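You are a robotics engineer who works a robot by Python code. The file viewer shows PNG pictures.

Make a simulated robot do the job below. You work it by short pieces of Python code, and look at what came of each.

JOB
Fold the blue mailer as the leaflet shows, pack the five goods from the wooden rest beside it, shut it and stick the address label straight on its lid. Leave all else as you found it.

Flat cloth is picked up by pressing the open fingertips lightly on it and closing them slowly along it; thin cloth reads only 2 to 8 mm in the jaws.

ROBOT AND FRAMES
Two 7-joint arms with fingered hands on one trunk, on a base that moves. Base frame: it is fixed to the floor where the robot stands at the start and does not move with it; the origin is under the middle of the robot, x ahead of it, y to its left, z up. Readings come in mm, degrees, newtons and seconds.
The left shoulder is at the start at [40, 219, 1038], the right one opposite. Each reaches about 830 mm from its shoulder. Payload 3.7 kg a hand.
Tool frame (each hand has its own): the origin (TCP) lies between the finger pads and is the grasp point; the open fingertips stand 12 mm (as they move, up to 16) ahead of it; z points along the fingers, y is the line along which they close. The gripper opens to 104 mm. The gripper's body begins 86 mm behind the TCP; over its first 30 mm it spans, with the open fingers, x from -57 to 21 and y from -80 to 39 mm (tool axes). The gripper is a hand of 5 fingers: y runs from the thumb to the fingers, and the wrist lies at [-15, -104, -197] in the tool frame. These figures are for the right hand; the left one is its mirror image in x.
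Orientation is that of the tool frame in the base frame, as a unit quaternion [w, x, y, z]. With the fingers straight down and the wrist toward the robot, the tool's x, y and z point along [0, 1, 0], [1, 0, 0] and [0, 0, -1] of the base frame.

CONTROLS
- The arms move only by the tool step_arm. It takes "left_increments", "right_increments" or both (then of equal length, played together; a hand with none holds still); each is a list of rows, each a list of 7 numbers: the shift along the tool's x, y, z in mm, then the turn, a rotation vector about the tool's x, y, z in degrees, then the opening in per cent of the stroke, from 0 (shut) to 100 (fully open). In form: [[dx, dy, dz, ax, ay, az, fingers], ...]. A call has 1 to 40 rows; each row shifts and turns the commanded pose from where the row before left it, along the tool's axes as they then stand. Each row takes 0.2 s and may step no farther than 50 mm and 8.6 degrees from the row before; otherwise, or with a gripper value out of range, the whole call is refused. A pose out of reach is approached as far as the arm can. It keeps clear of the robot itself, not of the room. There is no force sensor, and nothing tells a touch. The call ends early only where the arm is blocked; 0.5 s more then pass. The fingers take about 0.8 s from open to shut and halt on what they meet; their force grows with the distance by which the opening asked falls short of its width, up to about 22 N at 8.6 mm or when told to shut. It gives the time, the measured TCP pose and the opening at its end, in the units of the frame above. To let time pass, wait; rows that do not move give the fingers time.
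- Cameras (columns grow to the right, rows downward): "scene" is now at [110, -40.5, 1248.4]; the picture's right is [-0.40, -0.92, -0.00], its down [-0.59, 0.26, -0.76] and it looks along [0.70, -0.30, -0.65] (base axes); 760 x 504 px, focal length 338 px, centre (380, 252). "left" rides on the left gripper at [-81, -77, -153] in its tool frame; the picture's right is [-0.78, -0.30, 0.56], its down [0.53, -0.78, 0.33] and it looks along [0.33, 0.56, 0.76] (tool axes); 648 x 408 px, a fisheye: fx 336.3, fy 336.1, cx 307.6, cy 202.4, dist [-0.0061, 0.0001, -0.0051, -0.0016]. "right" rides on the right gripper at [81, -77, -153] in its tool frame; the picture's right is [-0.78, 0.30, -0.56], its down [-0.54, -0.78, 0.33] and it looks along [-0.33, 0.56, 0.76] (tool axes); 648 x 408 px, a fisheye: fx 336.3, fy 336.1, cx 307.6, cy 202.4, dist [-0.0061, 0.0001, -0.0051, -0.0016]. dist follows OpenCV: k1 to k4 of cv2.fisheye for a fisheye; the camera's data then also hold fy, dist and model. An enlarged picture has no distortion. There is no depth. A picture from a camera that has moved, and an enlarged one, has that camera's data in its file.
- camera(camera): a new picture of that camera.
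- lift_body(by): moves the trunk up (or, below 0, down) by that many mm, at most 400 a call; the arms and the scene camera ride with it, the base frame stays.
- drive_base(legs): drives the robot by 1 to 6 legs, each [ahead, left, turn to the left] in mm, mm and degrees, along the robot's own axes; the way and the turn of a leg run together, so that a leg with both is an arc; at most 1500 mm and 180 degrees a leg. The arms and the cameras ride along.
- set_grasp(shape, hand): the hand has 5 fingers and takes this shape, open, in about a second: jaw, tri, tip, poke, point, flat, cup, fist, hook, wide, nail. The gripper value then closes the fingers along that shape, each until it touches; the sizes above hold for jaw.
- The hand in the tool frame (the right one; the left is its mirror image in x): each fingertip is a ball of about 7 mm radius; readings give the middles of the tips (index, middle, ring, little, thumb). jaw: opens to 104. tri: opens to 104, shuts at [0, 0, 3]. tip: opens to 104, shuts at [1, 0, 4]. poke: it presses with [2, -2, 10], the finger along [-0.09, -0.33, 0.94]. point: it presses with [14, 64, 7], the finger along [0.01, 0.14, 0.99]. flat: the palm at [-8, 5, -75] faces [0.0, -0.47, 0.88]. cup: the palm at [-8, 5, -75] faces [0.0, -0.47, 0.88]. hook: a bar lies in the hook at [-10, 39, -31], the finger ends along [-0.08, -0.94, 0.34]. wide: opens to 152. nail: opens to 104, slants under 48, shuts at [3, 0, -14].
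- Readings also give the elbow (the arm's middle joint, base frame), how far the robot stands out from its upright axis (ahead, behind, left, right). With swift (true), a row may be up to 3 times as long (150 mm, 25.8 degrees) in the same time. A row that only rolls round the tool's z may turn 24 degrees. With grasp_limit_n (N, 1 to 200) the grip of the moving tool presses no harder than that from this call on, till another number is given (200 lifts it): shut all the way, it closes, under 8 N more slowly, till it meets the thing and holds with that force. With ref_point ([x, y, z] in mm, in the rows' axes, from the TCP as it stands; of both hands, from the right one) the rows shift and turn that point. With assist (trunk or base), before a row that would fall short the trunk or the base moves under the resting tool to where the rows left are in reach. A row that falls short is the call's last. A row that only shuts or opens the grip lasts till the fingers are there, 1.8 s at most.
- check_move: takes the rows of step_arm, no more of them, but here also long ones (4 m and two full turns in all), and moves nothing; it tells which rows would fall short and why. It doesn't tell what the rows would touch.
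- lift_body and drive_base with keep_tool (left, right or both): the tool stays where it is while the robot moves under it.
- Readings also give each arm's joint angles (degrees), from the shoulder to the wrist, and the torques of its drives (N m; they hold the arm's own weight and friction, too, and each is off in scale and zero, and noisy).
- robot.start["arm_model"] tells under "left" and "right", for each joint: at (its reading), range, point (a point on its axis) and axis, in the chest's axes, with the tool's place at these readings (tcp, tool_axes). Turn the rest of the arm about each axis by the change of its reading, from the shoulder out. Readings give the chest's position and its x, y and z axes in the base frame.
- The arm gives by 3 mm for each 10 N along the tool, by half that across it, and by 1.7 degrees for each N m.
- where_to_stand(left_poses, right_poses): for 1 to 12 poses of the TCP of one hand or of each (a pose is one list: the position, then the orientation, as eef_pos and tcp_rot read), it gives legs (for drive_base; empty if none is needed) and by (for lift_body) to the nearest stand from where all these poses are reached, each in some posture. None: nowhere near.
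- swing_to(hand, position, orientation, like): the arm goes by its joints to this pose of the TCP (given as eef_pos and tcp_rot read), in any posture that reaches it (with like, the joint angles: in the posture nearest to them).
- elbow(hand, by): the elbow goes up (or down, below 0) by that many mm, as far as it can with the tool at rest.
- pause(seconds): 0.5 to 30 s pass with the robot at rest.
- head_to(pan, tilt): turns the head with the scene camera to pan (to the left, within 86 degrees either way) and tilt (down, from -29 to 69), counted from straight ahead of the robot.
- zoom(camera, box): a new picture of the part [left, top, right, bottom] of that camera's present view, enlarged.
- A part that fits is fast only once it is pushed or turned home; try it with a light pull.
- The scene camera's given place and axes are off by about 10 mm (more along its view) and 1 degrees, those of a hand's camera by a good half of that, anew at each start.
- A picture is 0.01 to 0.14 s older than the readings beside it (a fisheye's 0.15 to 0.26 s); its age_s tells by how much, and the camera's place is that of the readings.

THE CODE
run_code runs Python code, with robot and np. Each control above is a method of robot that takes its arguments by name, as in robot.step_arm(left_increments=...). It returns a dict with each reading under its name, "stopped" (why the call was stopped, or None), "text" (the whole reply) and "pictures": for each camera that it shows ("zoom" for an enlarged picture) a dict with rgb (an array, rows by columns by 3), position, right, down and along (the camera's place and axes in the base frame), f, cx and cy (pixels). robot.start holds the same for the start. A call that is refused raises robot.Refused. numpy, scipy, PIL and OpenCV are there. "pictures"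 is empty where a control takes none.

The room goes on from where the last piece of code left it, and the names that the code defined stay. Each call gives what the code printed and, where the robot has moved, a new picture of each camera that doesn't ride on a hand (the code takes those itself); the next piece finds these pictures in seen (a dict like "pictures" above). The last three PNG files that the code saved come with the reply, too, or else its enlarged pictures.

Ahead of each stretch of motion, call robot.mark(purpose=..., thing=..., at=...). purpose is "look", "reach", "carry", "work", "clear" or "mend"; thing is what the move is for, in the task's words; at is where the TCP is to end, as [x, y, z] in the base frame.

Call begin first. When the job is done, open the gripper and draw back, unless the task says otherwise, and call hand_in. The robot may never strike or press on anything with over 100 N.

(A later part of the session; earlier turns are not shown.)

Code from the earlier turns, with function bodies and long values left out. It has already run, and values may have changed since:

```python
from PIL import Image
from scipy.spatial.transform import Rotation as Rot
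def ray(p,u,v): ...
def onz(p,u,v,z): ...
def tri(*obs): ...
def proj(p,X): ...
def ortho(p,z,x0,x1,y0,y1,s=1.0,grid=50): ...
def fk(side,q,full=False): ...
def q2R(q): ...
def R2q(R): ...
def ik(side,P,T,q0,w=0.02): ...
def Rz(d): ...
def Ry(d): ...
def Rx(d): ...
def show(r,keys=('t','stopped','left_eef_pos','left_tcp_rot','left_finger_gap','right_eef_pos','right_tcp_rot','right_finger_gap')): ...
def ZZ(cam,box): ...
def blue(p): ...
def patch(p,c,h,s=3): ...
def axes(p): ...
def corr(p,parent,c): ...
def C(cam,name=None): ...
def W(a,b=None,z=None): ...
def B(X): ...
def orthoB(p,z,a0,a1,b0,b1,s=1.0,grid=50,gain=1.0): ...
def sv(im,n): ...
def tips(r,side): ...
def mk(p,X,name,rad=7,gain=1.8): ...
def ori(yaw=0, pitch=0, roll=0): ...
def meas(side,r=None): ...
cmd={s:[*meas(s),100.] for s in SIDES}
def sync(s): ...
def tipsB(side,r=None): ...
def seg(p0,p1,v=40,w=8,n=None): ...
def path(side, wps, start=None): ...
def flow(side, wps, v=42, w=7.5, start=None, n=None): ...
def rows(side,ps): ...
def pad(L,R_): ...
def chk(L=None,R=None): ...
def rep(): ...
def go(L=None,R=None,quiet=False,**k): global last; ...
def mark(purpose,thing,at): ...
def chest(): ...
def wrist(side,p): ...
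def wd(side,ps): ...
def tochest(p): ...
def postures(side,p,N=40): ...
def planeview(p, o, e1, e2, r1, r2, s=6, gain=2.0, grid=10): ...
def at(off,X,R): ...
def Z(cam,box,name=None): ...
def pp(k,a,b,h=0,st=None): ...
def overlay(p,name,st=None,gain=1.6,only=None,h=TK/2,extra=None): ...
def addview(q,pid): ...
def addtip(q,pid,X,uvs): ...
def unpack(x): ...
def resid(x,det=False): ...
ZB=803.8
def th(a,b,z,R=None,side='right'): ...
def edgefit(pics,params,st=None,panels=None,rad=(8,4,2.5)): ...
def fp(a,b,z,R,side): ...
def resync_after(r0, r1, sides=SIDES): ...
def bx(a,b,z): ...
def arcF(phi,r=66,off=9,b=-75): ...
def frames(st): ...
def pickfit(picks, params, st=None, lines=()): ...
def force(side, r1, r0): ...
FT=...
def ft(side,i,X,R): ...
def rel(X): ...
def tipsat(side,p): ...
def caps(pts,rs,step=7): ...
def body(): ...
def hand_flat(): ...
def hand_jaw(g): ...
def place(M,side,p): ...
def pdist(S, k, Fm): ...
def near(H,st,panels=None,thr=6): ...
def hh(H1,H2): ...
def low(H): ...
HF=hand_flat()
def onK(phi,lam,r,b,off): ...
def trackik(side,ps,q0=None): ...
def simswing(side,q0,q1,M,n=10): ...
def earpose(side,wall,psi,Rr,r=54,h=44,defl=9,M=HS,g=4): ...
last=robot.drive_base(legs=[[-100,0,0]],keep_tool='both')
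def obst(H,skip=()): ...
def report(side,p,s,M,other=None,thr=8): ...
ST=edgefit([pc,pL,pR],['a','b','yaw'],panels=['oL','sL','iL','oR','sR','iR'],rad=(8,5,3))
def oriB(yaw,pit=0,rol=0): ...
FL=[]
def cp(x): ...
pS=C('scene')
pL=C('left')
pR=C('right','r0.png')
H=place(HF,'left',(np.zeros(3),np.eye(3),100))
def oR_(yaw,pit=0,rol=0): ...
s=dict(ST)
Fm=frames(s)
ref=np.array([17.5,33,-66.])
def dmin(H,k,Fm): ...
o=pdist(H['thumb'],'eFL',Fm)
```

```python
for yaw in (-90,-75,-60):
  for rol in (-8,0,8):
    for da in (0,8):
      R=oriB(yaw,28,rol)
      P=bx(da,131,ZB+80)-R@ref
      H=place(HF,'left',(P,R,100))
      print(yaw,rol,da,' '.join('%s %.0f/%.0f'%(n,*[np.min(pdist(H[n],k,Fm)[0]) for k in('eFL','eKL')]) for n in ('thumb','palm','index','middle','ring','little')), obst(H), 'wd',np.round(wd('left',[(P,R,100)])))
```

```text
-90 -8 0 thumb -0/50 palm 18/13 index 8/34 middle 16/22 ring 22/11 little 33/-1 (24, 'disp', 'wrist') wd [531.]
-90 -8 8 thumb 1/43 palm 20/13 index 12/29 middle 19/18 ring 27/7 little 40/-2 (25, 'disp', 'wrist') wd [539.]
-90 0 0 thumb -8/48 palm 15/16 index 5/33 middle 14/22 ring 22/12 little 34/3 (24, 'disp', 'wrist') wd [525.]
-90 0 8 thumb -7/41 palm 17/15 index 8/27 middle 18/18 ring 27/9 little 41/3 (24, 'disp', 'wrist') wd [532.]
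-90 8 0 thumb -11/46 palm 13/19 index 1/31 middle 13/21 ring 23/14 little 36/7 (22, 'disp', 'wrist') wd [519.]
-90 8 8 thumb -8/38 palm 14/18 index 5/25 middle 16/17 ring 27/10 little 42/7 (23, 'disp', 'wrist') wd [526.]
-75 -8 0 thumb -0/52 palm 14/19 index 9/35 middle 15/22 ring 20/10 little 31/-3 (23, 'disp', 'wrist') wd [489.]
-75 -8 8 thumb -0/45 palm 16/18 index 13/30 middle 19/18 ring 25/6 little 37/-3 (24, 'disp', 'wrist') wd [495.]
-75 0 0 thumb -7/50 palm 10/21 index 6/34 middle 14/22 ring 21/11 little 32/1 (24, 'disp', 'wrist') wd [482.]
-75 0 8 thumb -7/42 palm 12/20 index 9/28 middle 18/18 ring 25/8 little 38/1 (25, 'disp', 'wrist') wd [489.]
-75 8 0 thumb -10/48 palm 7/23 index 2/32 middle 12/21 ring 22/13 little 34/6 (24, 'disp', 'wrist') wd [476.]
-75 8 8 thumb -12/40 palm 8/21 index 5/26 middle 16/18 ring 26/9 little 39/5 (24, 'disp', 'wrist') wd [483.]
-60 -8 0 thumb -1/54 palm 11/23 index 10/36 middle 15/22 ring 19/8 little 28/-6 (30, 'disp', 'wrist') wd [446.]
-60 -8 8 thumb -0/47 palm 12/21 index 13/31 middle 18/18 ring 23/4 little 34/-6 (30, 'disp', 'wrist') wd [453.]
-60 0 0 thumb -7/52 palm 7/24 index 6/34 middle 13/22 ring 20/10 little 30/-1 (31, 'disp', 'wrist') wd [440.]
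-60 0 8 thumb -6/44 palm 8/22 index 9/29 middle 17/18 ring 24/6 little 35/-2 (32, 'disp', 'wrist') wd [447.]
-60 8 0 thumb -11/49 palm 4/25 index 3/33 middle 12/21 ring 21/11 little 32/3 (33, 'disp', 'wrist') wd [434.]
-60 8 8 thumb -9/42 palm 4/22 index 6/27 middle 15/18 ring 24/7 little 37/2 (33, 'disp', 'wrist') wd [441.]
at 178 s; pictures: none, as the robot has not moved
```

```python
def onF(th,h,b,off=0):
    t=np.radians(th); return bx(-79.2-h*np.cos(t)+off*np.sin(t),b,ZB-1.55+h*np.sin(t)+off*np.cos(t))
# left release
Lh=(bx(-15,160,ZB+112),oriB(-70,22,-8),4)
Lw=[FL[-3],FL[-4],(bx(-52,158,ZB+92),oriB(-55,15,-8),4),Lh]
Lr=flow('left',Lw,v=34,w=7.5)
RP=oriB(0,16,0)
Rw=[(cmd['right'][0]+[0,0,40],cmd['right'][1],10),(bx(-75,-40,ZB+108),oriB(25,8,0),35),(onF(55,60,-48)+RP@[0,0,-48],RP,45),(onF(55,60,-48),RP,45)]
Rr=flow('right',Rw,v=36,w=8)
print(len(Lr),len(Rr))
s=dict(ST); s.update(eFL=73)
for p in Lr: 
    H=place(hand_jaw(p[2]),'left',p); print('L',rel(p[0]).round(0),near(H,s,thr=8)[:2],obst(H))
for p in Rr:
    H=place(hand_jaw(p[2]),'right',p); print('R',rel(p[0]).round(0),p[2],near(H,s,thr=8)[:2],np.round(wd('right',[p])))
Rr2=[tuple(cmd['right'])]*4+Rr
print(chk(Lr,Rr2))
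```

```text
8 12
L [-67.  93. 868.] [] (56, 'table', 'middle')
L [-63. 106. 870.] [(3.7, 'eFL', 'thumb', [-152, 166], 'in')] (58, 'table', 'index')
L [-61. 124. 869.] [(-9.3, 'eFL', 'thumb', [-138, 169], 'out'), (-3.4, 'eFL', 'ring', [-110, 195], 'in')] (57, 'table', 'thumb')
L [-60. 140. 870.] [(-8.7, 'eFL', 'middle', [-113, 189], 'out'), (-1.2, 'eFL', 'index', [-120, 176], 'in')] (57, 'table', 'thumb')
L [-56. 154. 885.] [(-7.6, 'eFL', 'index', [-132, 190], 'out'), (2.5, 'eFL', 'middle', [-123, 195], 'out')] (71, 'table', 'thumb')
L [-49. 158. 899.] [(1.1, 'eFL', 'index', [-140, 195], 'out')] (85, 'table', 'thumb')
L [-35. 160. 909.] [] (94, 'table', 'thumb')
L [-15. 160. 916.] [] (101, 'table', 'thumb')
R [ -1.   2. 844.] 10.0 [] [426.]
R [ -4.  -0. 862.] 13.51850878103225 [] [405.]
R [-12.  -7. 878.] 17.567552346275228 [] [378.]
R [-24. -15. 891.] 21.616595911518203 [] [348.]
R [-39. -25. 901.] 25.665639476761182 [] [318.]
R [-55. -33. 908.] 29.714683042004157 [] [290.]
R [-71. -39. 912.] 33.763726607247136 [] [268.]
R [-87. -42. 911.] 37.08145964671731 [] [249.]
R [-107.  -45.  908.] 40.07776587581549 [] [234.]
R [-123.  -47.  902.] 43.07407210491366 [] [231.]
R [-126.  -48.  891.] 45.0 [] [240.]
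R [-114.  -48.  851.] 45.0 [] [264.]
check 16 : every row is in reach
left fingertips at the last pose, as now bent (base frame): [[504.0, -305.0, 918.0], [521.0, -304.0, 915.0], [538.0, -302.0, 917.0], [554.0, -298.0, 926.0], [509.0, -286.0, 910.0]]
right fingertips at the last pose, as now bent (base frame): [[369.0, -462.0, 853.0], [365.0, -479.0, 853.0], [360.0, -494.0, 857.0], [354.0, -509.0, 869.0], [344.0, -461.0, 847.0]]
None
at 178 s; pictures: scene
```

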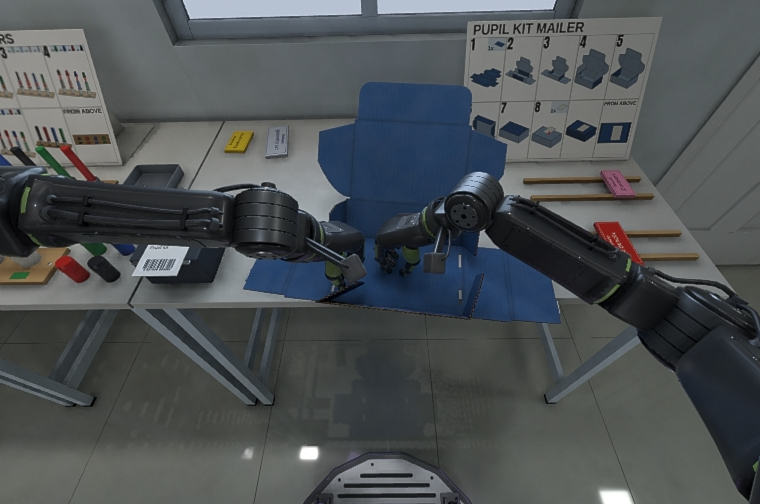

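```python
Lh=(bx(-10,160,ZB+114),oriB(-70,22,-8),4)
Lw=[FL[-3],FL[-4],(bx(-62,166,ZB+68),FL[-5][1],4),(bx(-48,174,ZB+96),oriB(-58,18,-8),4),Lh]
Lr=flow('left',Lw,v=32,w=7.5)
RP=oriB(0,10,0)
Rw=[(cmd['right'][0]+[0,0,40],cmd['right'][1],10),(bx(-70,-42,ZB+92),oriB(22,3,0),35),(onF(55,60,-48)+RP@[0,0,-36],RP,45),(onF(55,60,-48),RP,45)]
Rr=flow('right',Rw,v=36,w=8)
for p in Lr: 
    H=place(hand_jaw(p[2]),'left',p); print('L',rel(p[0]).round(0),near(H,s,thr=8)[:1],obst(H))
for p in Rr:
    H=place(hand_jaw(p[2]),'right',p); print('R',rel(p[0]).round(0),round(p[2]),near(H,s,thr=8)[:2],np.round(wd('right',[p])))
ok=min(np.min(wd('right',[p])) for p in Rr)
print(ok)
if ok>236:
    mark('clear','front left ear of the mailer',Lh[0])
    r=go(Lr[:4],quiet=True)
    mark('reach','front wall of the mailer',Rr[-1][0])
    r=go(Lr[4:],Rr)
    z=Z('scene',[200,60,620,360],'z0.png'); pR=C('right','r0.png')
```

```text
L [-67.  94. 869.] [] (56, 'table', 'middle')
L [-62. 108. 870.] [(1.4, 'eFL', 'thumb', [-152, 167], 'in')] (58, 'table', 'thumb')
L [-60. 126. 869.] [(-8.7, 'eFL', 'thumb', [-131, 169], 'out')] (57, 'table', 'thumb')
L [-61. 149. 869.] [(-8.0, 'eFL', 'index', [-121, 177], 'out')] (56, 'table', 'thumb')
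L [-61. 168. 874.] [(-2.4, 'eFL', 'index', [-140, 195], 'out')] (59, 'table', 'thumb')
L [-52. 173. 894.] [] (80, 'table', 'thumb')
L [-36. 172. 908.] [] (94, 'table', 'thumb')
L [-10. 160. 918.] [] (103, 'table', 'thumb')
R [ -1.   2. 844.] 10 [] [426.]
R [ -3.  -0. 858.] 13 [] [410.]
R [ -9.  -6. 870.] 17 [] [388.]
R [-18. -14. 879.] 21 [] [365.]
R [-30. -23. 886.] 24 [] [340.]
R [-44. -32. 892.] 28 [] [317.]
R [-58. -39. 895.] 32 [] [297.]
R [-71. -42. 896.] 35 [] [281.]
R [-91. -45. 895.] 39 [] [261.]
R [-111.  -47.  892.] 42 [] [248.]
R [-120.  -48.  886.] 45 [] [250.]
R [-114.  -48.  851.] 45 [] [267.]
248.0
t 183.0 | ["left joints allow a turn about the tool's z of: [130.0, -30.0]", "right joints allow a turn about the tool's z of: [40.0, -100.0]"]
left P [-125.6  110.6  916.9] err [ 2.6 -1.8 -0.9] rot [-0.2  0.2 -0. ] gap 1.1 q [ 79.  52. -91.  89. 141. -48. -65.]
right P [-261.9  -78.   853.6] err [-2.4  1.5  2.2] rot [-0.2  0.1  0. ] gap 43.8 q [  77.   22. -109.  136.   25. -110.  121.]
at 183 s; pictures: scene, z0.png, r0.png
```

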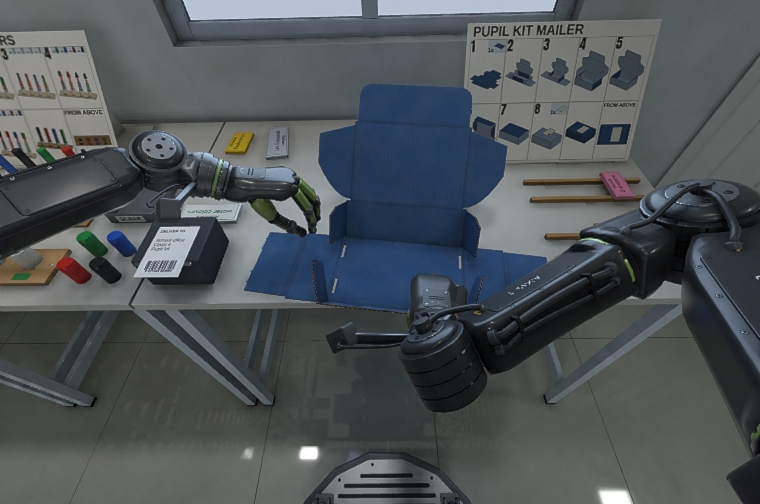

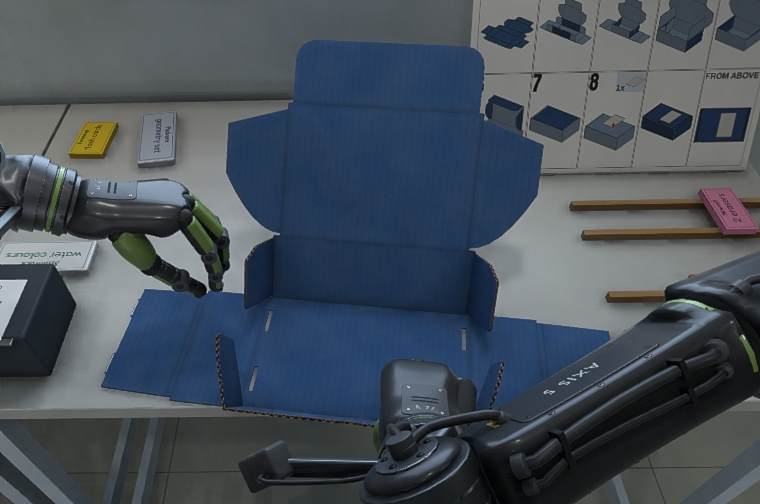

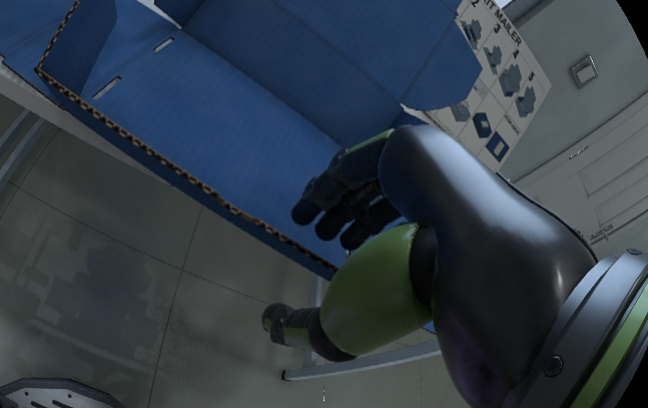

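```python
pS=C('scene'); pL=C('left'); pR=C('right')
ST.update(eFL=73,F=66)
s=edgefit([pS,pL,pR,z],['a','b','yaw','F','K','lid','eKL','eKR','eFL','dL'],st=dict(ST),rad=(10,5,2.5))
overlay(pR,'o1.png',s); overlay(z,'o2.png',s); overlay(pL,'o3.png',s)
```

```text
{'a': -139.9, 'b': -48.0, 'yaw': -7.9, 'F': 63.2, 'K': 56.1, 'lid': -8.0, 'eKL': 79.3, 'eKR': 76.6, 'eFL': 72.3, 'dL': 25.6} [210, 84, 61, 268] res 0.43
at 183 s; pictures: o1.png, o2.png, o3.png
```

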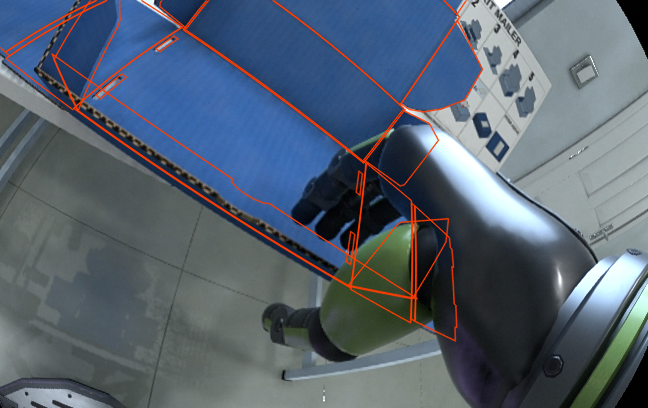

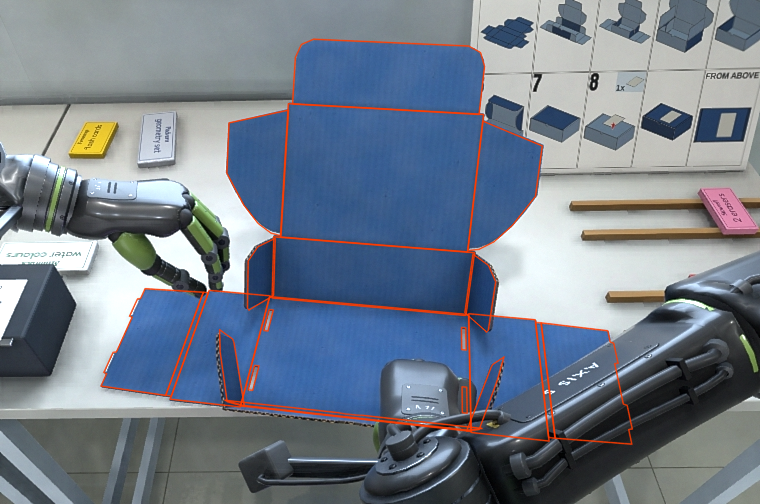

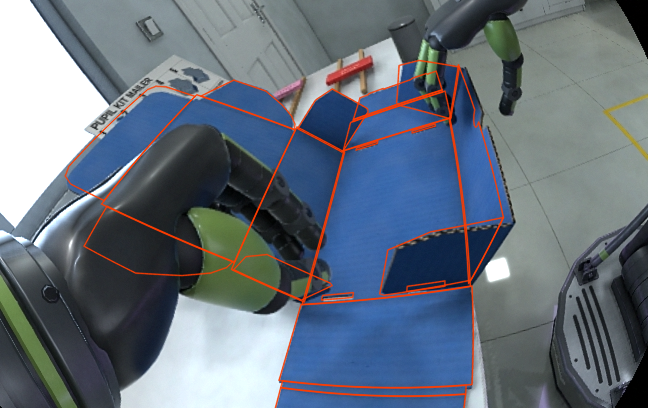

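```python
ST.update(a=-140.0,b=-47.8,yaw=-7.9,F=55,K=56,lid=-8,eKL=78,eKR=75,eFL=72,dL=0)
mark('work','front wall of the mailer',onF(90,60,-48))
P0=cmd['right'][0].copy()
Rr=[(P0+[1.5,-1,-1.5],RP,0)]
r=go(None,Rr,quiet=True)
print(tipsB('right').round(1), last['right_finger_gap'])
Rr=[(onF(t,60-pr_,-48)+[1.5,-1,-1.5],oriB(0,pi_,0),0) for t,pr_,pi_ in ((62,0,9),(70,0.3,8),(78,1,6),(85,2,5),(90,2.5,4))]
r=go(None,Rr)
mark('reach','back left ear of the mailer',bx(60,130,ZB+20))
last=robot.set_grasp(shape='flat',hand='left'); cmd['left'][2]=100
pS=C('scene'); pL=C('left'); pR=C('right'); z=Z('scene',[200,60,620,360])
ST.update(F=89)
s=edgefit([pS,pL,pR,z],['a','b','yaw','F','K','lid','eKL','eKR','eFL'],st=dict(ST),rad=(6,4,2.5))
overlay(pR,'o1.png',s); overlay(z,'o2.png',s); overlay(pL,'o3.png',s)
```

```text
[[-236.7  -76.3  852. ]
 [-238.3  -92.7  853.1]
 [-239.7 -108.4  856.9]
 [-238.8 -124.1  869. ]
 [-281.3  -75.9  844.5]] 28.9
t 185.2 | ["right joints allow a turn about the tool's z of: [60.0, -80.0]"]
left P [-125.4  110.8  917. ] err [ 2.8 -1.5 -0.8] rot [-0.2  0.2  0.1] gap 1.1 q [ 80.  53. -91.  89. 141. -48. -64.]
right P [-225.3  -83.2  861.7] err [-1.7  2.2  3.4] rot [-0.  -0.   0.1] gap 0.2 q [  81.   28. -103.  131.   35.  -99.  112.]
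{'a': -128.4, 'b': -54.7, 'yaw': -10.2, 'F': 79.5, 'K': 57.4, 'lid': -11.2, 'eKL': 73.4, 'eKR': 82.6, 'eFL': 68.0} [58, 78, 52, 73] res 0.72
at 186 s; pictures: scene, o1.png, o2.png, o3.png
```

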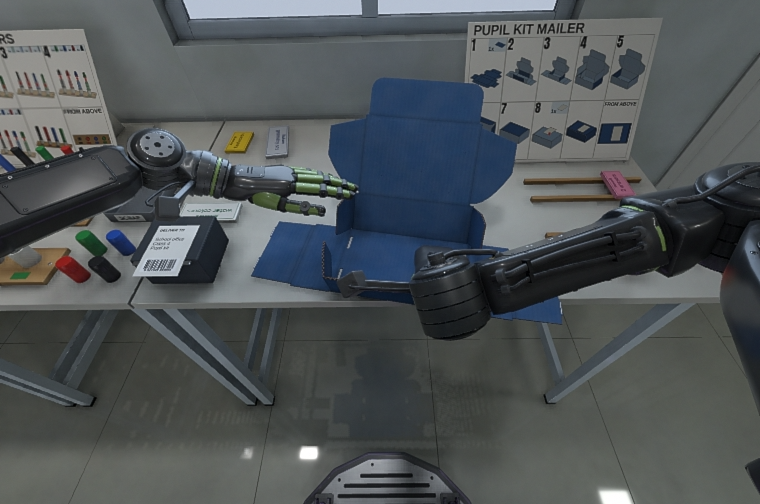

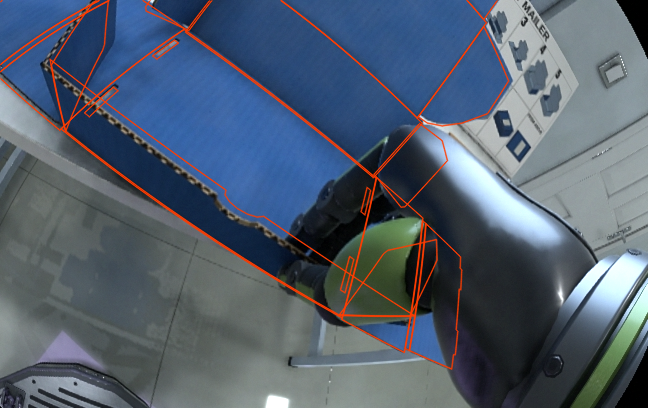

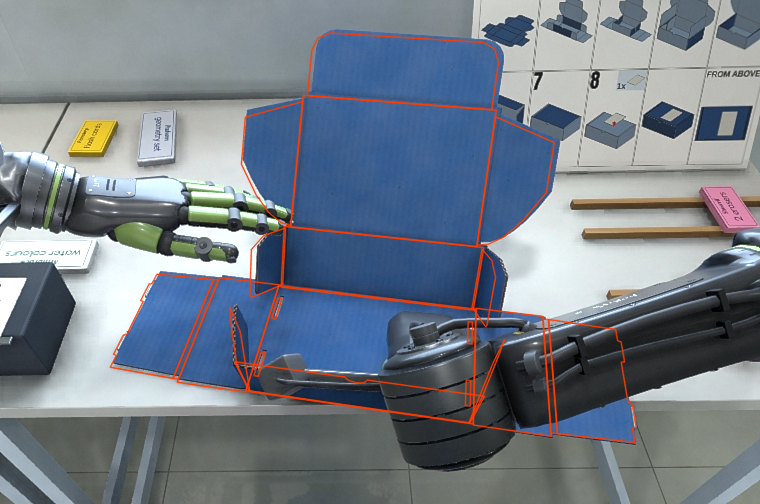

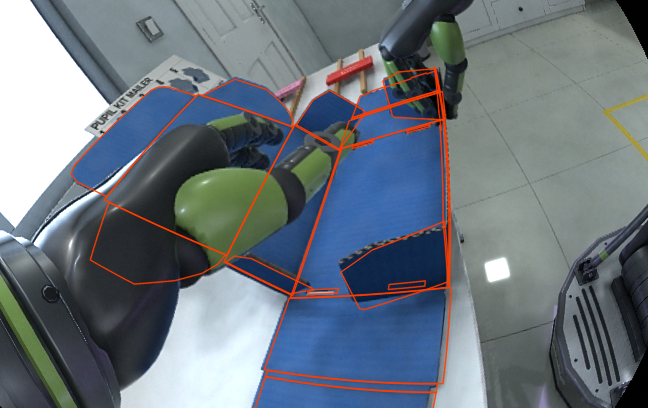

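```python
s.update(F=73)
s=edgefit([pS,pL,pR,z],['a','b','yaw','F','K','lid','eKL','eKR','eFL'],st=s,rad=(6,4,2.5))
s=edgefit([pS,pL,pR,z],['a','b','yaw','F','K','lid','eKL','eKR','eFL'],st=s,rad=(5,3,2))
overlay(pR,'o1.png',s); overlay(z,'o2.png',s); overlay(pL,'o3.png',s)
ST.update(s)
print(rel(meas('right')[0]).round(1), rel(tipsB('right')[0]).round(1), rel(tipsB('right')[4]).round(1))
print([rel(t).round(1) for t in tipsB('left')], rel(meas('left')[0]))
```

```text
{'a': -125.7, 'b': -56.0, 'yaw': -11.0, 'F': 74.6, 'K': 55.7, 'lid': -6.5, 'eKL': 73.9, 'eKR': 79.1, 'eFL': 69.6} [186, 72, 81, 221] res 0.48
{'a': -125.8, 'b': -56.0, 'yaw': -11.0, 'F': 75.0, 'K': 55.6, 'lid': -6.5, 'eKL': 73.2, 'eKR': 76.8, 'eFL': 69.7} [175, 66, 78, 220] res 0.46
[-93.  -45.5 861.6] [-86.7 -40.4 858.6] [-99.7 -45.  858.1]
[array([ -3.2,  89.5, 974.5]), array([ 20.6,  88.9, 968.7]), array([ 33.9, 107.7, 961.1]), array([ 48. , 138.6, 965. ]), array([-50.7, 119.5, 985.3])] [-31.6 163.9 917.1]
at 186 s; pictures: o1.png, o2.png, o3.png
```

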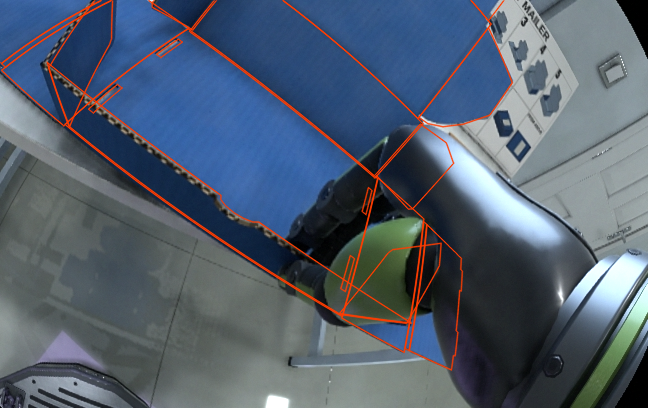

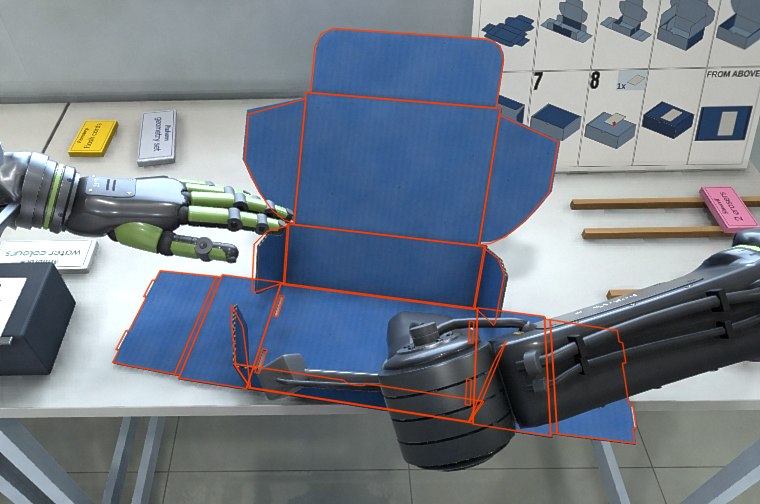

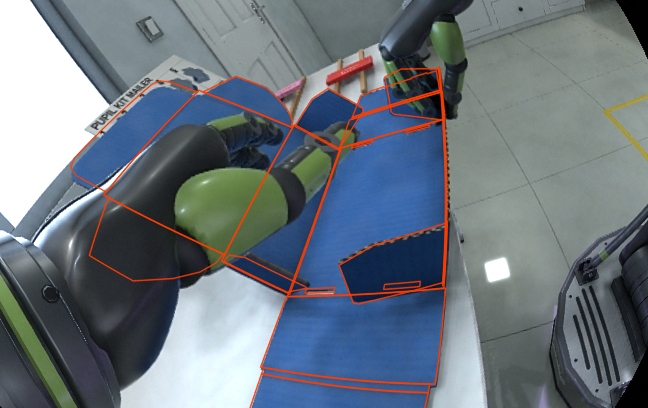

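```python
def dd(H,s,ks=('eFL','eKL')):
    Fm=frames(s)
    return ' '.join('%s %s'%(n,'/'.join('%.0f'%np.min(pdist(H[n],k,Fm)[0]) for k in ks)) for n in ('thumb','palm','index','middle','ring','little'))
Rf=oriB(-75,28,-6)
Pf=bx(9,131,ZB+77)-Rf@ref
H=place(HF,'left',(Pf,Rf,100))
lit=np.array([rel(x[:3]) for x in H['little']]); i=np.argmin(abs(lit[:,1]-131)); print(lit[i],H['little'][i,3])
cl=Rf.T@(H['little'][i,:3]-Pf); print('tool pt',cl)
e0=79.2-lit[i,0]; h0=lit[i,2]-(ZB-1.55); print(e0,h0)
def strokepose(K,dh,rol,lead=0):
    t=np.radians(K); h=h0+dh; e=e0+lead
    R=oriB(-75,28,rol)
    return (bx(79.2+h*np.cos(t)-e*np.sin(t),lit[i,1],ZB-1.55+h*np.sin(t)+e*np.cos(t))-R@cl,R,100)
SK=[(56,24,-15,-4),(56,6,-15,-2),(62,3,-14,0),(69,2,-12,0),(76,1,-10,0),(83,0.5,-8,0),(90,0,-6,0)]
for k_ in SK:
    p=strokepose(*k_); s=dict(ST); s.update(K=k_[0],F=90,lid=-4)
    H=place(HF,'left',p); print(k_,dd(H,s),near(H,s,panels=['K','lid','dL','F'],thr=15)[:1],obst(H))
Ls=flow('left',[strokepose(*SK[0]),strokepose(*SK[1])],v=30,w=6)
for p in Ls:
    s=dict(ST); s.update(F=90); H=place(HF,'left',p); print(near(H,s,thr=12)[:2])
Ls2=[strokepose(*k_) for k_ in SK[2:]]
print(chk(Ls+Ls2))
```

```text
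[ 41.  131.3 881.3] 9.0
tool pt [ 48.2  41.8 -65.6]
38.229018043190486 79.09426854002925
(56, 24, -15, -4) thumb 55/28 palm 75/22 index 77/23 middle 87/20 ring 97/16 little 108/19 [(8.4, 'lid', 'little', [180, 90], 'in')] (58, 'disp', 'wrist')
(56, 6, -15, -2) thumb 37/29 palm 57/8 index 59/14 middle 69/6 ring 80/1 little 92/1 [(9.2, 'lid', 'little', [162, 90], 'in')] (46, 'disp', 'wrist')
(62, 3, -14, 0) thumb 30/34 palm 49/10 index 49/17 middle 58/8 ring 68/1 little 80/-2 [(10.9, 'K', 'little', [156, 90], 'in')] (44, 'disp', 'wrist')
(69, 2, -12, 0) thumb 21/36 palm 40/11 index 41/20 middle 48/10 ring 57/2 little 69/-3 [(10.9, 'K', 'little', [156, 90], 'in')] (41, 'disp', 'wrist')
(76, 1, -10, 0) thumb 12/38 palm 31/13 index 31/23 middle 38/12 ring 46/3 little 58/-4 [(11.3, 'K', 'little', [153, 90], 'in')] (37, 'disp', 'wrist')
(83, 0.5, -8, 0) thumb 4/40 palm 22/14 index 21/26 middle 28/15 ring 36/4 little 47/-4 [(11.9, 'K', 'little', [150, 90], 'in')] (33, 'disp', 'wrist')
(90, 0, -6, 0) thumb -4/43 palm 12/15 index 10/28 middle 18/17 ring 25/5 little 37/-5 [(12.7, 'K', 'little', [148, 90], 'in')] (27, 'disp', 'wrist')
[]
[]
[]
[]
[(0.8, 'eKL', 'ring', [149, 175], 'in'), (1.1, 'eKL', 'little', [152, 158], 'out')]
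check 10 : every row is in reach
left fingertips at the last pose, as now bent (base frame): [[508.0, -415.0, 876.0], [530.0, -426.0, 872.0], [551.0, -416.0, 864.0], [577.0, -395.0, 867.0], [480.0, -366.0, 880.0]]
None
at 186 s; pictures: scene
```

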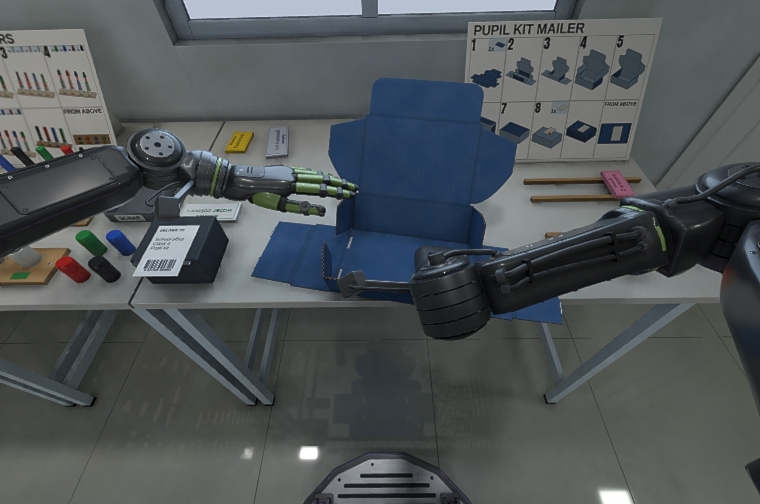

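```python
P0=cmd['right'][0].copy(); fa=Rz(ST['yaw'])@np.array([1.,0,0])
Rr=[(P0+[0,0,-4.5],oriB(0,4,0),0),(P0+[0,0,-4.3]+fa*5,oriB(0,3,0),0),(P0+[0,0,-4]+fa*10,oriB(0,2,0),0),(P0+[0,0,-4]+fa*14.5,oriB(0,1,0),0)]
mark('work','front wall of the mailer',Rr[-1][0])
r=go(Ls,Rr,quiet=True)
mark('work','back wall of the mailer',Ls2[-1][0])
r=go(Ls2)
pS=C('scene'); pL=C('left'); pR=C('right'); z=Z('scene',[200,30,620,330])
s=dict(ST); s.update(F=88,K=85,lid=-3)
overlay(pR,'o1.png',s); overlay(z,'o2.png',s); overlay(pL,'o3.png',s)
print([(rel(t)-rel(Ls2[-1][0]+Ls2[-1][1]@f_)).round(1) for t,f_ in zip(tipsB('left'),FT['left'])])
```

```text
t 189.1 | ["left joints allow a turn about the tool's z of: [100.0, -50.0]"]
left P [-115.9   67.   813.8] err [ 1.1 -0.3  4.5] rot [-0.2 -0.2  0.2] gap 96.1 q [ 58.  38. -76.  71. 138. -54. -84.]
right P [-212.2  -86.1  862.2] err [-2.8  2.2  7.9] rot [ 0.2 -0.2  0.3] gap 0.2 q [  81.   29. -100.  127.   39.  -97.  111.]
[array([ 1.2, -0.7, 10. ]), array([1.1, 0.4, 4.7]), array([-0.8,  1.2,  0.3]), array([0.6, 0.3, 3.4]), array([ 2.3, -0.5,  5.9])]
at 189 s; pictures: scene, o1.png, o2.png, o3.png
```

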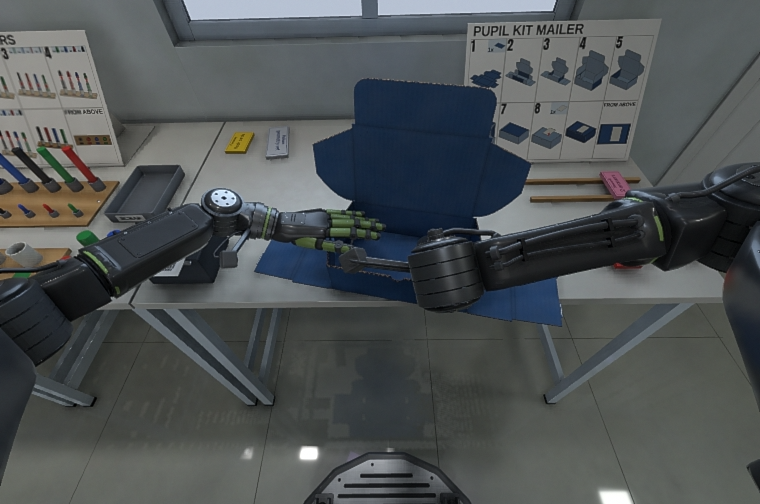

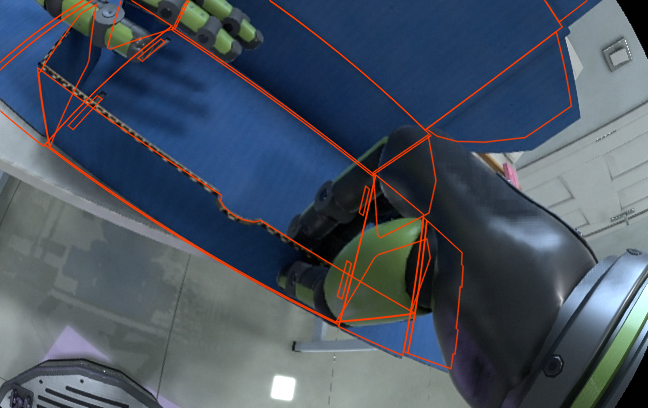

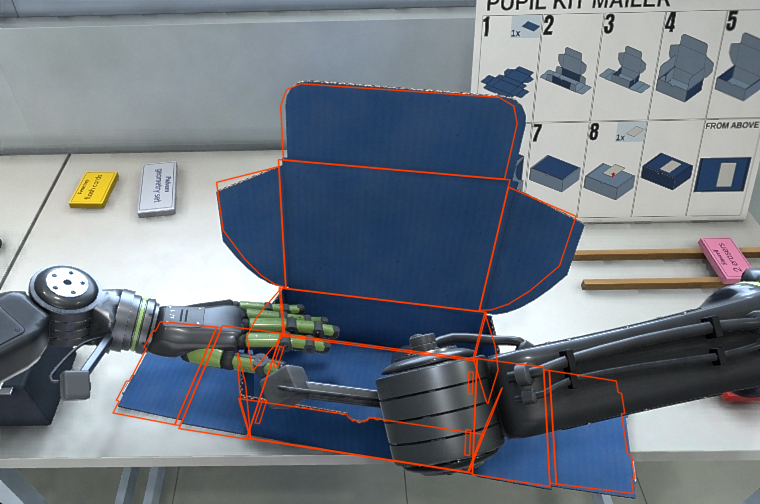

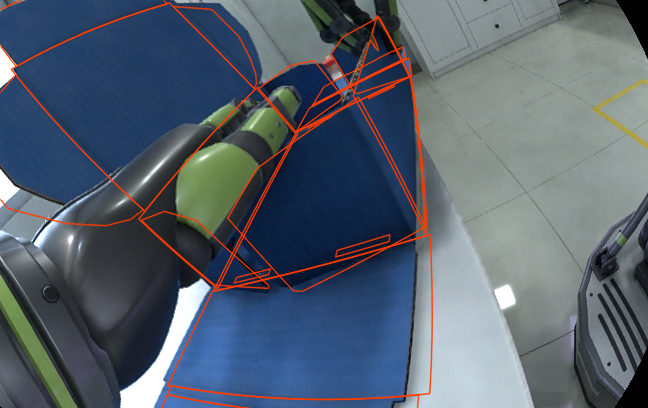

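```python
s=dict(ST); s.update(F=87,K=89,lid=-3,eFL=75,a=-123,yaw=-11.8)
for rad in ((10,6,3),(5,3,2)):
    s=edgefit([pS,pL,pR,z],['a','b','yaw','F','K','lid','eKR','eFR','eFL'],st=s,rad=rad)
overlay(pR,'o1.png',s); overlay(z,'o2.png',s); overlay(pL,'o3.png',s)
print(rel(meas('right')[0]))
```

```text
{'a': -123.2, 'b': -59.4, 'yaw': -12.5, 'F': 83.9, 'K': 92.1, 'lid': -12.0, 'eKR': 87.4, 'eFR': 77.6, 'eFL': 113.2} [141, 64, 54, 149] res 0.56
{'a': -123.2, 'b': -59.5, 'yaw': -12.5, 'F': 83.9, 'K': 91.2, 'lid': -10.9, 'eKR': 86.5, 'eFR': 77.8, 'eFL': 113.5} [131, 58, 53, 138] res 0.48
[-79.1 -46.  862.2]
at 189 s; pictures: o1.png, o2.png, o3.png
```

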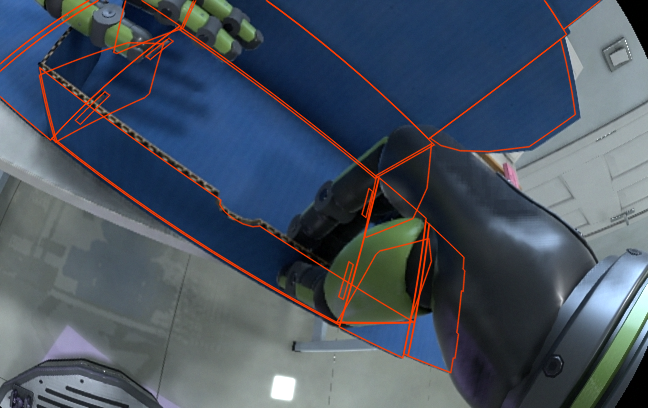

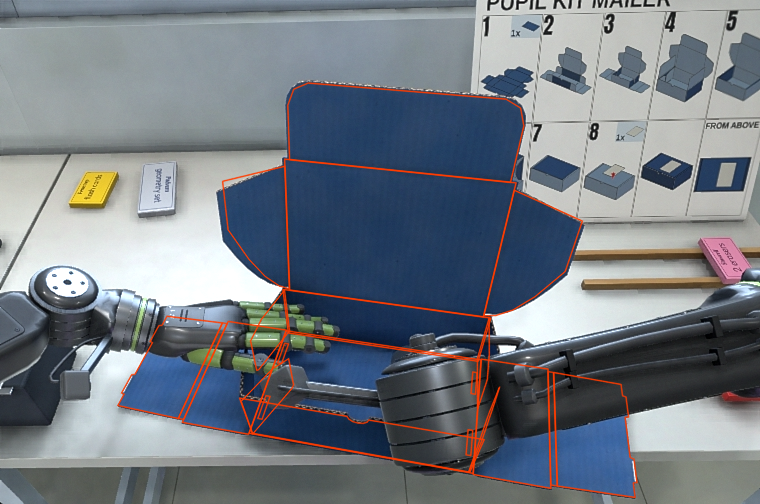

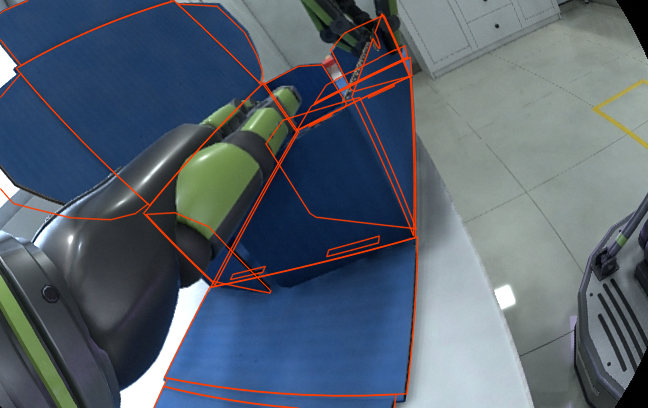

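```python
s.update(eFL=74,F=88)
za=Z('left',[180,120,440,310]); zb=Z('left',[250,0,440,140])
overlay(za,'o1.png',s,gain=2.2,only=['eFL','eKL','F']); overlay(zb,'o2.png',s,gain=2.2,only=['eFR','eKR','F'])
Image.fromarray(np.clip(zb['rgb']*2.0,0,255).astype(np.uint8)).save('o3.png')
```

```text
at 189 s; pictures: o1.png, o2.png, o3.png
```

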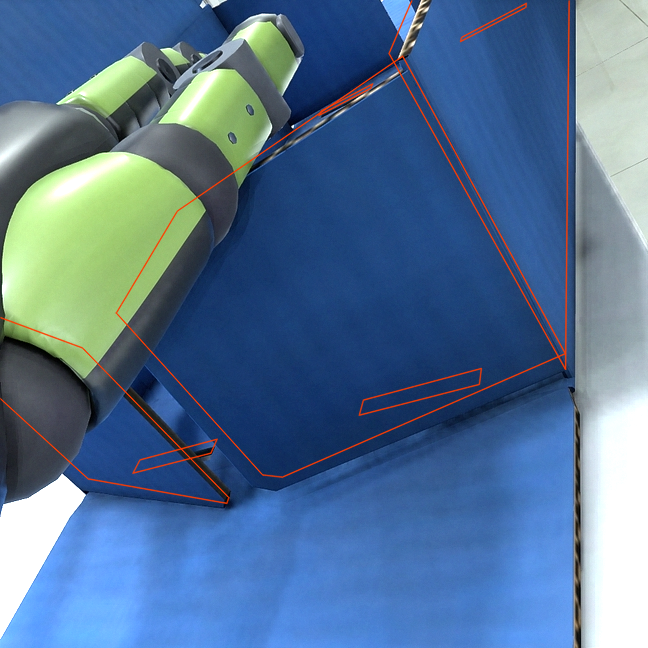

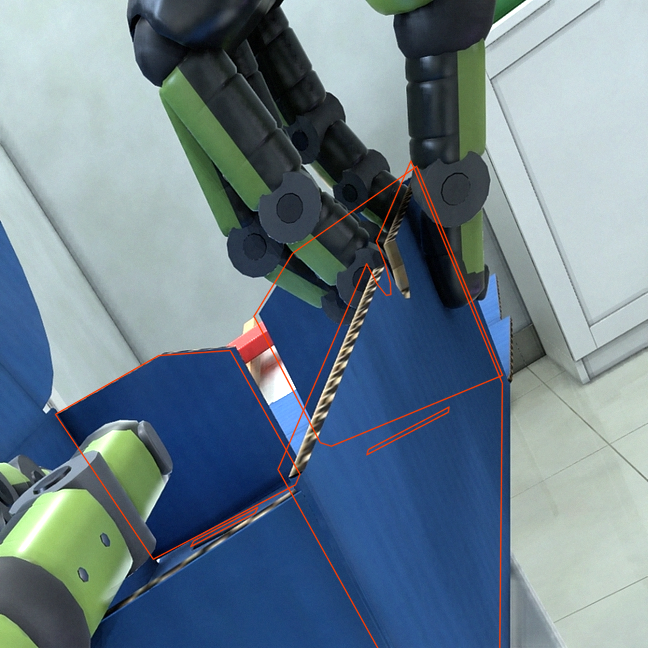

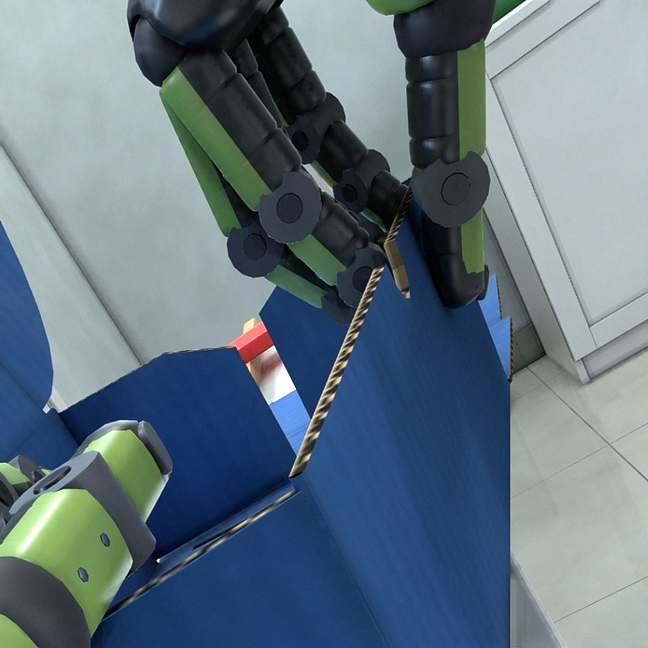

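```python
ST.update(a=-123.2,b=-59.5,yaw=-12.5,F=88,K=91,lid=-11,eFL=74,eKL=74,eFR=74,eKR=76,dL=0)
Z0=ZB-1.55
def chain(tb,ph):
    u=lambda d: np.array([np.cos(np.radians(d)),np.sin(np.radians(d))])
    H0=np.array([123.2,0]); H1=H0+78.8*u(tb); H2=H1+6.5*u(tb+ph/2)
    return H1,H2,u(tb),u(tb+ph)
def rollpose(side,tb,ph,tau,clr=0,ci=0,rf=46,rt=42,aI=-57,da=0):
    sg=-1 if side=='right' else 1
    H1,H2,uo,ui=chain(tb,ph); nn=lambda u: np.array([u[1],-u[0]])
    I=H2+rf*ui+(9.05+ci)*nn(ui); T=H1-rt*uo+(9.55+clr)*nn(uo)
    t=np.radians(tau); off=6*np.cos(t)+np.sin(t)
    d=I-T; Ld=np.linalg.norm(d); sep=np.sqrt(max(Ld**2-off**2,1))
    be=np.arctan2(d[1],d[0])-np.arctan2(off,sep)
    v=lambda q: np.array([0,sg*q[0],q[1]])
    y=v([np.cos(be),np.sin(be)]); n=v([-np.sin(be),np.cos(be)])
    zz=np.cos(t)*np.array([1.,0,0])+np.sin(t)*n
    R=Rz(ST['yaw'])@np.column_stack([np.cross(y,zz),y,zz])
    g=(sep-15.5)/1.035
    PI=bx(aI+da+7.5*(t-0.2),sg*I[0],Z0+I[1])
    return (PI-R@np.array([-6*sg,7.5+0.515*g,3.5]),R,float(np.clip(g,0,100)))
def rollst(side,tb,ph):
    s=dict(ST); k=side[0].upper()
    s['o'+k]=tb; s['s'+k]=ph/2; s['i'+k]=ph/2
    s['eF'+k]=max(s['eF'+k],tb); s['eK'+k]=max(s['eK'+k],tb); return s
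PROF=[(0,0,14,3),(6,0,15,3),(12,2,17,3),(18,6,19,3),(23,11,21,3),(28,16,23,3),(33,21,26,3),(38,26,29,3),(43,31,32,3),(48,36,35,2.5),(53,41,38,2),(58,46,42,1.5),(63,51,46,1),(68,56,50,.5),(73,61,54,0),(78,66,58,0),(83,72,62,0),(87,79,66,0),(90,87,70,0),(90,98,75,0),(90,110,80,0),(90,122,84,0),(90,134,87,0),(90,146,89,0),(90,158,90,0),(90,169,90,0),(90,180,90,0)]
RQ=[rollpose('right',*p_) for p_ in PROF]
HLnow=place(HF,'left',meas('left'))
prev=None
for p_,p in zip(PROF,RQ):
    s=rollst('right',p_[0],p_[1]); H=place(hand_jaw(p[2]),'right',p)
    stp=0 if prev is None else np.degrees(Rot.from_matrix(prev[1].T@p[1]).magnitude()); prev=p
    print(p_[:3],rel(p[0]).round(0),round(p[2]),'rot',round(stp,1),'wd',np.round(wd('right',[p])),[(d,k,n) for d,k,n,_,_ in near(H,s,thr=7)],obst(H)[:3],hh(H,HLnow)[0] if isinstance(hh(H,HLnow),tuple) else hh(H,HLnow))
```

```text
(0, 0, 14) [ -59. -208.  788.] 76 rot 0 wd [478.] [(-0.0, 'iR', 'index'), (3.0, 'oR', 'thumb')] (3, 'table', 'thumb') 223
(6, 0, 15) [ -58. -209.  797.] 76 rot 6.1 wd [480.] [(0.0, 'iR', 'index'), (3.0, 'oR', 'thumb')] (3, 'table', 'thumb') 222
(12, 2, 17) [ -58. -209.  806.] 77 rot 7.3 wd [485.] [(0.0, 'iR', 'index'), (3.0, 'oR', 'thumb')] (2, 'table', 'thumb') 221
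(18, 6, 19) [ -57. -208.  817.] 77 rot 8.4 wd [488.] [(0.0, 'iR', 'index'), (3.0, 'oR', 'thumb')] (2, 'table', 'thumb') 220
(23, 11, 21) [ -57. -205.  826.] 78 rot 7.9 wd [489.] [(0.0, 'iR', 'index'), (3.0, 'oR', 'thumb')] (3, 'table', 'thumb') 219
(28, 16, 23) [ -56. -202.  836.] 78 rot 7.9 wd [489.] [(0.0, 'iR', 'index'), (3.0, 'oR', 'thumb')] (4, 'table', 'thumb') 217
(33, 21, 26) [ -56. -198.  844.] 79 rot 8.2 wd [489.] [(0.0, 'iR', 'index'), (3.0, 'oR', 'thumb')] (6, 'table', 'thumb') 215
(38, 26, 29) [ -55. -192.  852.] 79 rot 8.2 wd [486.] [(0.0, 'iR', 'index'), (2.9, 'oR', 'thumb')] (8, 'table', 'thumb') 213
(43, 31, 32) [ -54. -186.  859.] 79 rot 8.2 wd [481.] [(0.0, 'iR', 'index'), (2.9, 'oR', 'thumb')] (11, 'table', 'thumb') 211
(48, 36, 35) [ -53. -179.  865.] 78 rot 8.0 wd [474.] [(0.0, 'iR', 'index'), (2.4, 'oR', 'thumb')] (14, 'table', 'thumb') 208
(53, 41, 38) [ -53. -171.  870.] 78 rot 8.0 wd [465.] [(0.0, 'iR', 'index'), (1.9, 'oR', 'thumb')] (16, 'table', 'thumb') 205
(58, 46, 42) [ -52. -162.  875.] 77 rot 8.4 wd [456.] [(0.0, 'iR', 'index'), (1.4, 'oR', 'thumb')] (19, 'table', 'thumb') 202
(63, 51, 46) [ -51. -153.  878.] 76 rot 8.4 wd [445.] [(0.0, 'iR', 'index'), (0.9, 'oR', 'thumb')] (21, 'table', 'thumb') 197
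(68, 56, 50) [ -50. -144.  880.] 75 rot 8.5 wd [434.] [(0.0, 'iR', 'index'), (0.4, 'oR', 'thumb'), (6.9, 'eFR', 'thumb')] (24, 'table', 'thumb') 183
(73, 61, 54) [ -49. -135.  880.] 74 rot 8.5 wd [421.] [(-0.1, 'oR', 'thumb'), (0.0, 'iR', 'index'), (3.5, 'eFR', 'thumb')] (26, 'table', 'thumb') 169
(78, 66, 58) [ -48. -127.  880.] 72 rot 8.7 wd [409.] [(-0.2, 'oR', 'thumb'), (0.0, 'iR', 'index'), (3.1, 'eFR', 'thumb')] (28, 'table', 'thumb') 155
(83, 72, 62) [ -47. -118.  878.] 71 rot 9.2 wd [396.] [(-0.2, 'oR', 'thumb'), (-0.0, 'iR', 'index'), (3.2, 'eFR', 'thumb'), (6.2, 'iR', 'middle')] (29, 'table', 'thumb') 141
(87, 79, 66) [ -46. -111.  875.] 68 rot 8.8 wd [386.] [(-0.2, 'oR', 'thumb'), (-0.0, 'iR', 'index'), (3.1, 'eFR', 'thumb'), (5.1, 'iR', 'middle')] (30, 'table', 'thumb') 129
(90, 87, 70) [ -45. -106.  871.] 65 rot 8.4 wd [381.] [(-0.2, 'oR', 'thumb'), (-0.0, 'iR', 'index'), (3.1, 'eFR', 'thumb'), (4.0, 'iR', 'middle')] (31, 'table', 'thumb') 120
(90, 98, 75) [ -44. -104.  867.] 61 rot 7.8 wd [384.] [(-0.2, 'oR', 'thumb'), (-0.0, 'iR', 'index'), (2.7, 'iR', 'middle'), (3.0, 'eFR', 'thumb')] (31, 'table', 'thumb') 116
(90, 110, 80) [ -43. -104.  861.] 55 rot 8.3 wd [388.] [(-0.2, 'oR', 'thumb'), (-0.0, 'iR', 'index'), (1.5, 'iR', 'middle'), (3.1, 'eFR', 'thumb'), (6.3, 'iR', 'ring')] (31, 'table', 'thumb') 114
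(90, 122, 84) [ -42. -104.  856.] 48 rot 7.7 wd [393.] [(-0.2, 'oR', 'thumb'), (-0.0, 'iR', 'index'), (0.7, 'iR', 'middle'), (3.1, 'eFR', 'thumb'), (4.4, 'iR', 'ring')] (30, 'table', 'thumb') 115
(90, 134, 87) [ -41. -106.  852.] 41 rot 7.3 wd [396.] [(-0.2, 'oR', 'thumb'), (-0.0, 'iR', 'index'), (0.2, 'iR', 'middle'), (3.1, 'eFR', 'thumb'), (3.1, 'iR', 'ring')] (30, 'table', 'thumb') 113
(90, 146, 89) [ -41. -109.  848.] 33 rot 7.0 wd [398.] [(-0.1, 'oR', 'thumb'), (-0.0, 'iR', 'index'), (-0.0, 'iR', 'middle'), (2.3, 'iR', 'ring'), (3.1, 'eFR', 'thumb')] (30, 'table', 'thumb') 114
(90, 158, 90) [ -41. -112.  844.] 25 rot 6.9 wd [399.] [(-0.1, 'iR', 'middle'), (-0.1, 'oR', 'thumb'), (-0.0, 'iR', 'index'), (1.9, 'iR', 'ring'), (3.2, 'eFR', 'thumb'), (5.4, 'iR', 'little')] (30, 'table', 'thumb') 114
(90, 169, 90) [ -41. -116.  842.] 18 rot 6.5 wd [397.] [(-0.1, 'iR', 'middle'), (-0.0, 'iR', 'index'), (-0.0, 'oR', 'thumb'), (1.6, 'iR', 'ring'), (3.2, 'eFR', 'thumb'), (4.3, 'iR', 'little')] (30, 'table', 'middle') 115
(90, 180, 90) [ -41. -120.  840.] 10 rot 7.1 wd [398.] [(-0.1, 'iR', 'middle'), (-0.0, 'iR', 'index'), (-0.0, 'oR', 'thumb'), (1.4, 'iR', 'ring'), (3.2, 'eFR', 'index'), (3.2, 'eFR', 'middle'), (3.2, 'eFR', 'thumb'), (3.5, 'iR', 'little'), (4.6, 'eFR', 'ring'), (6.4, 'oR', 'middle'), (6.5, 'iR', 'thumb'), (6.5, 'oR', 'index'), (6.8, 'eKR', 'little')] (27, 'table', 'middle') 117
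at 189 s; pictures: none, as the robot has not moved
```

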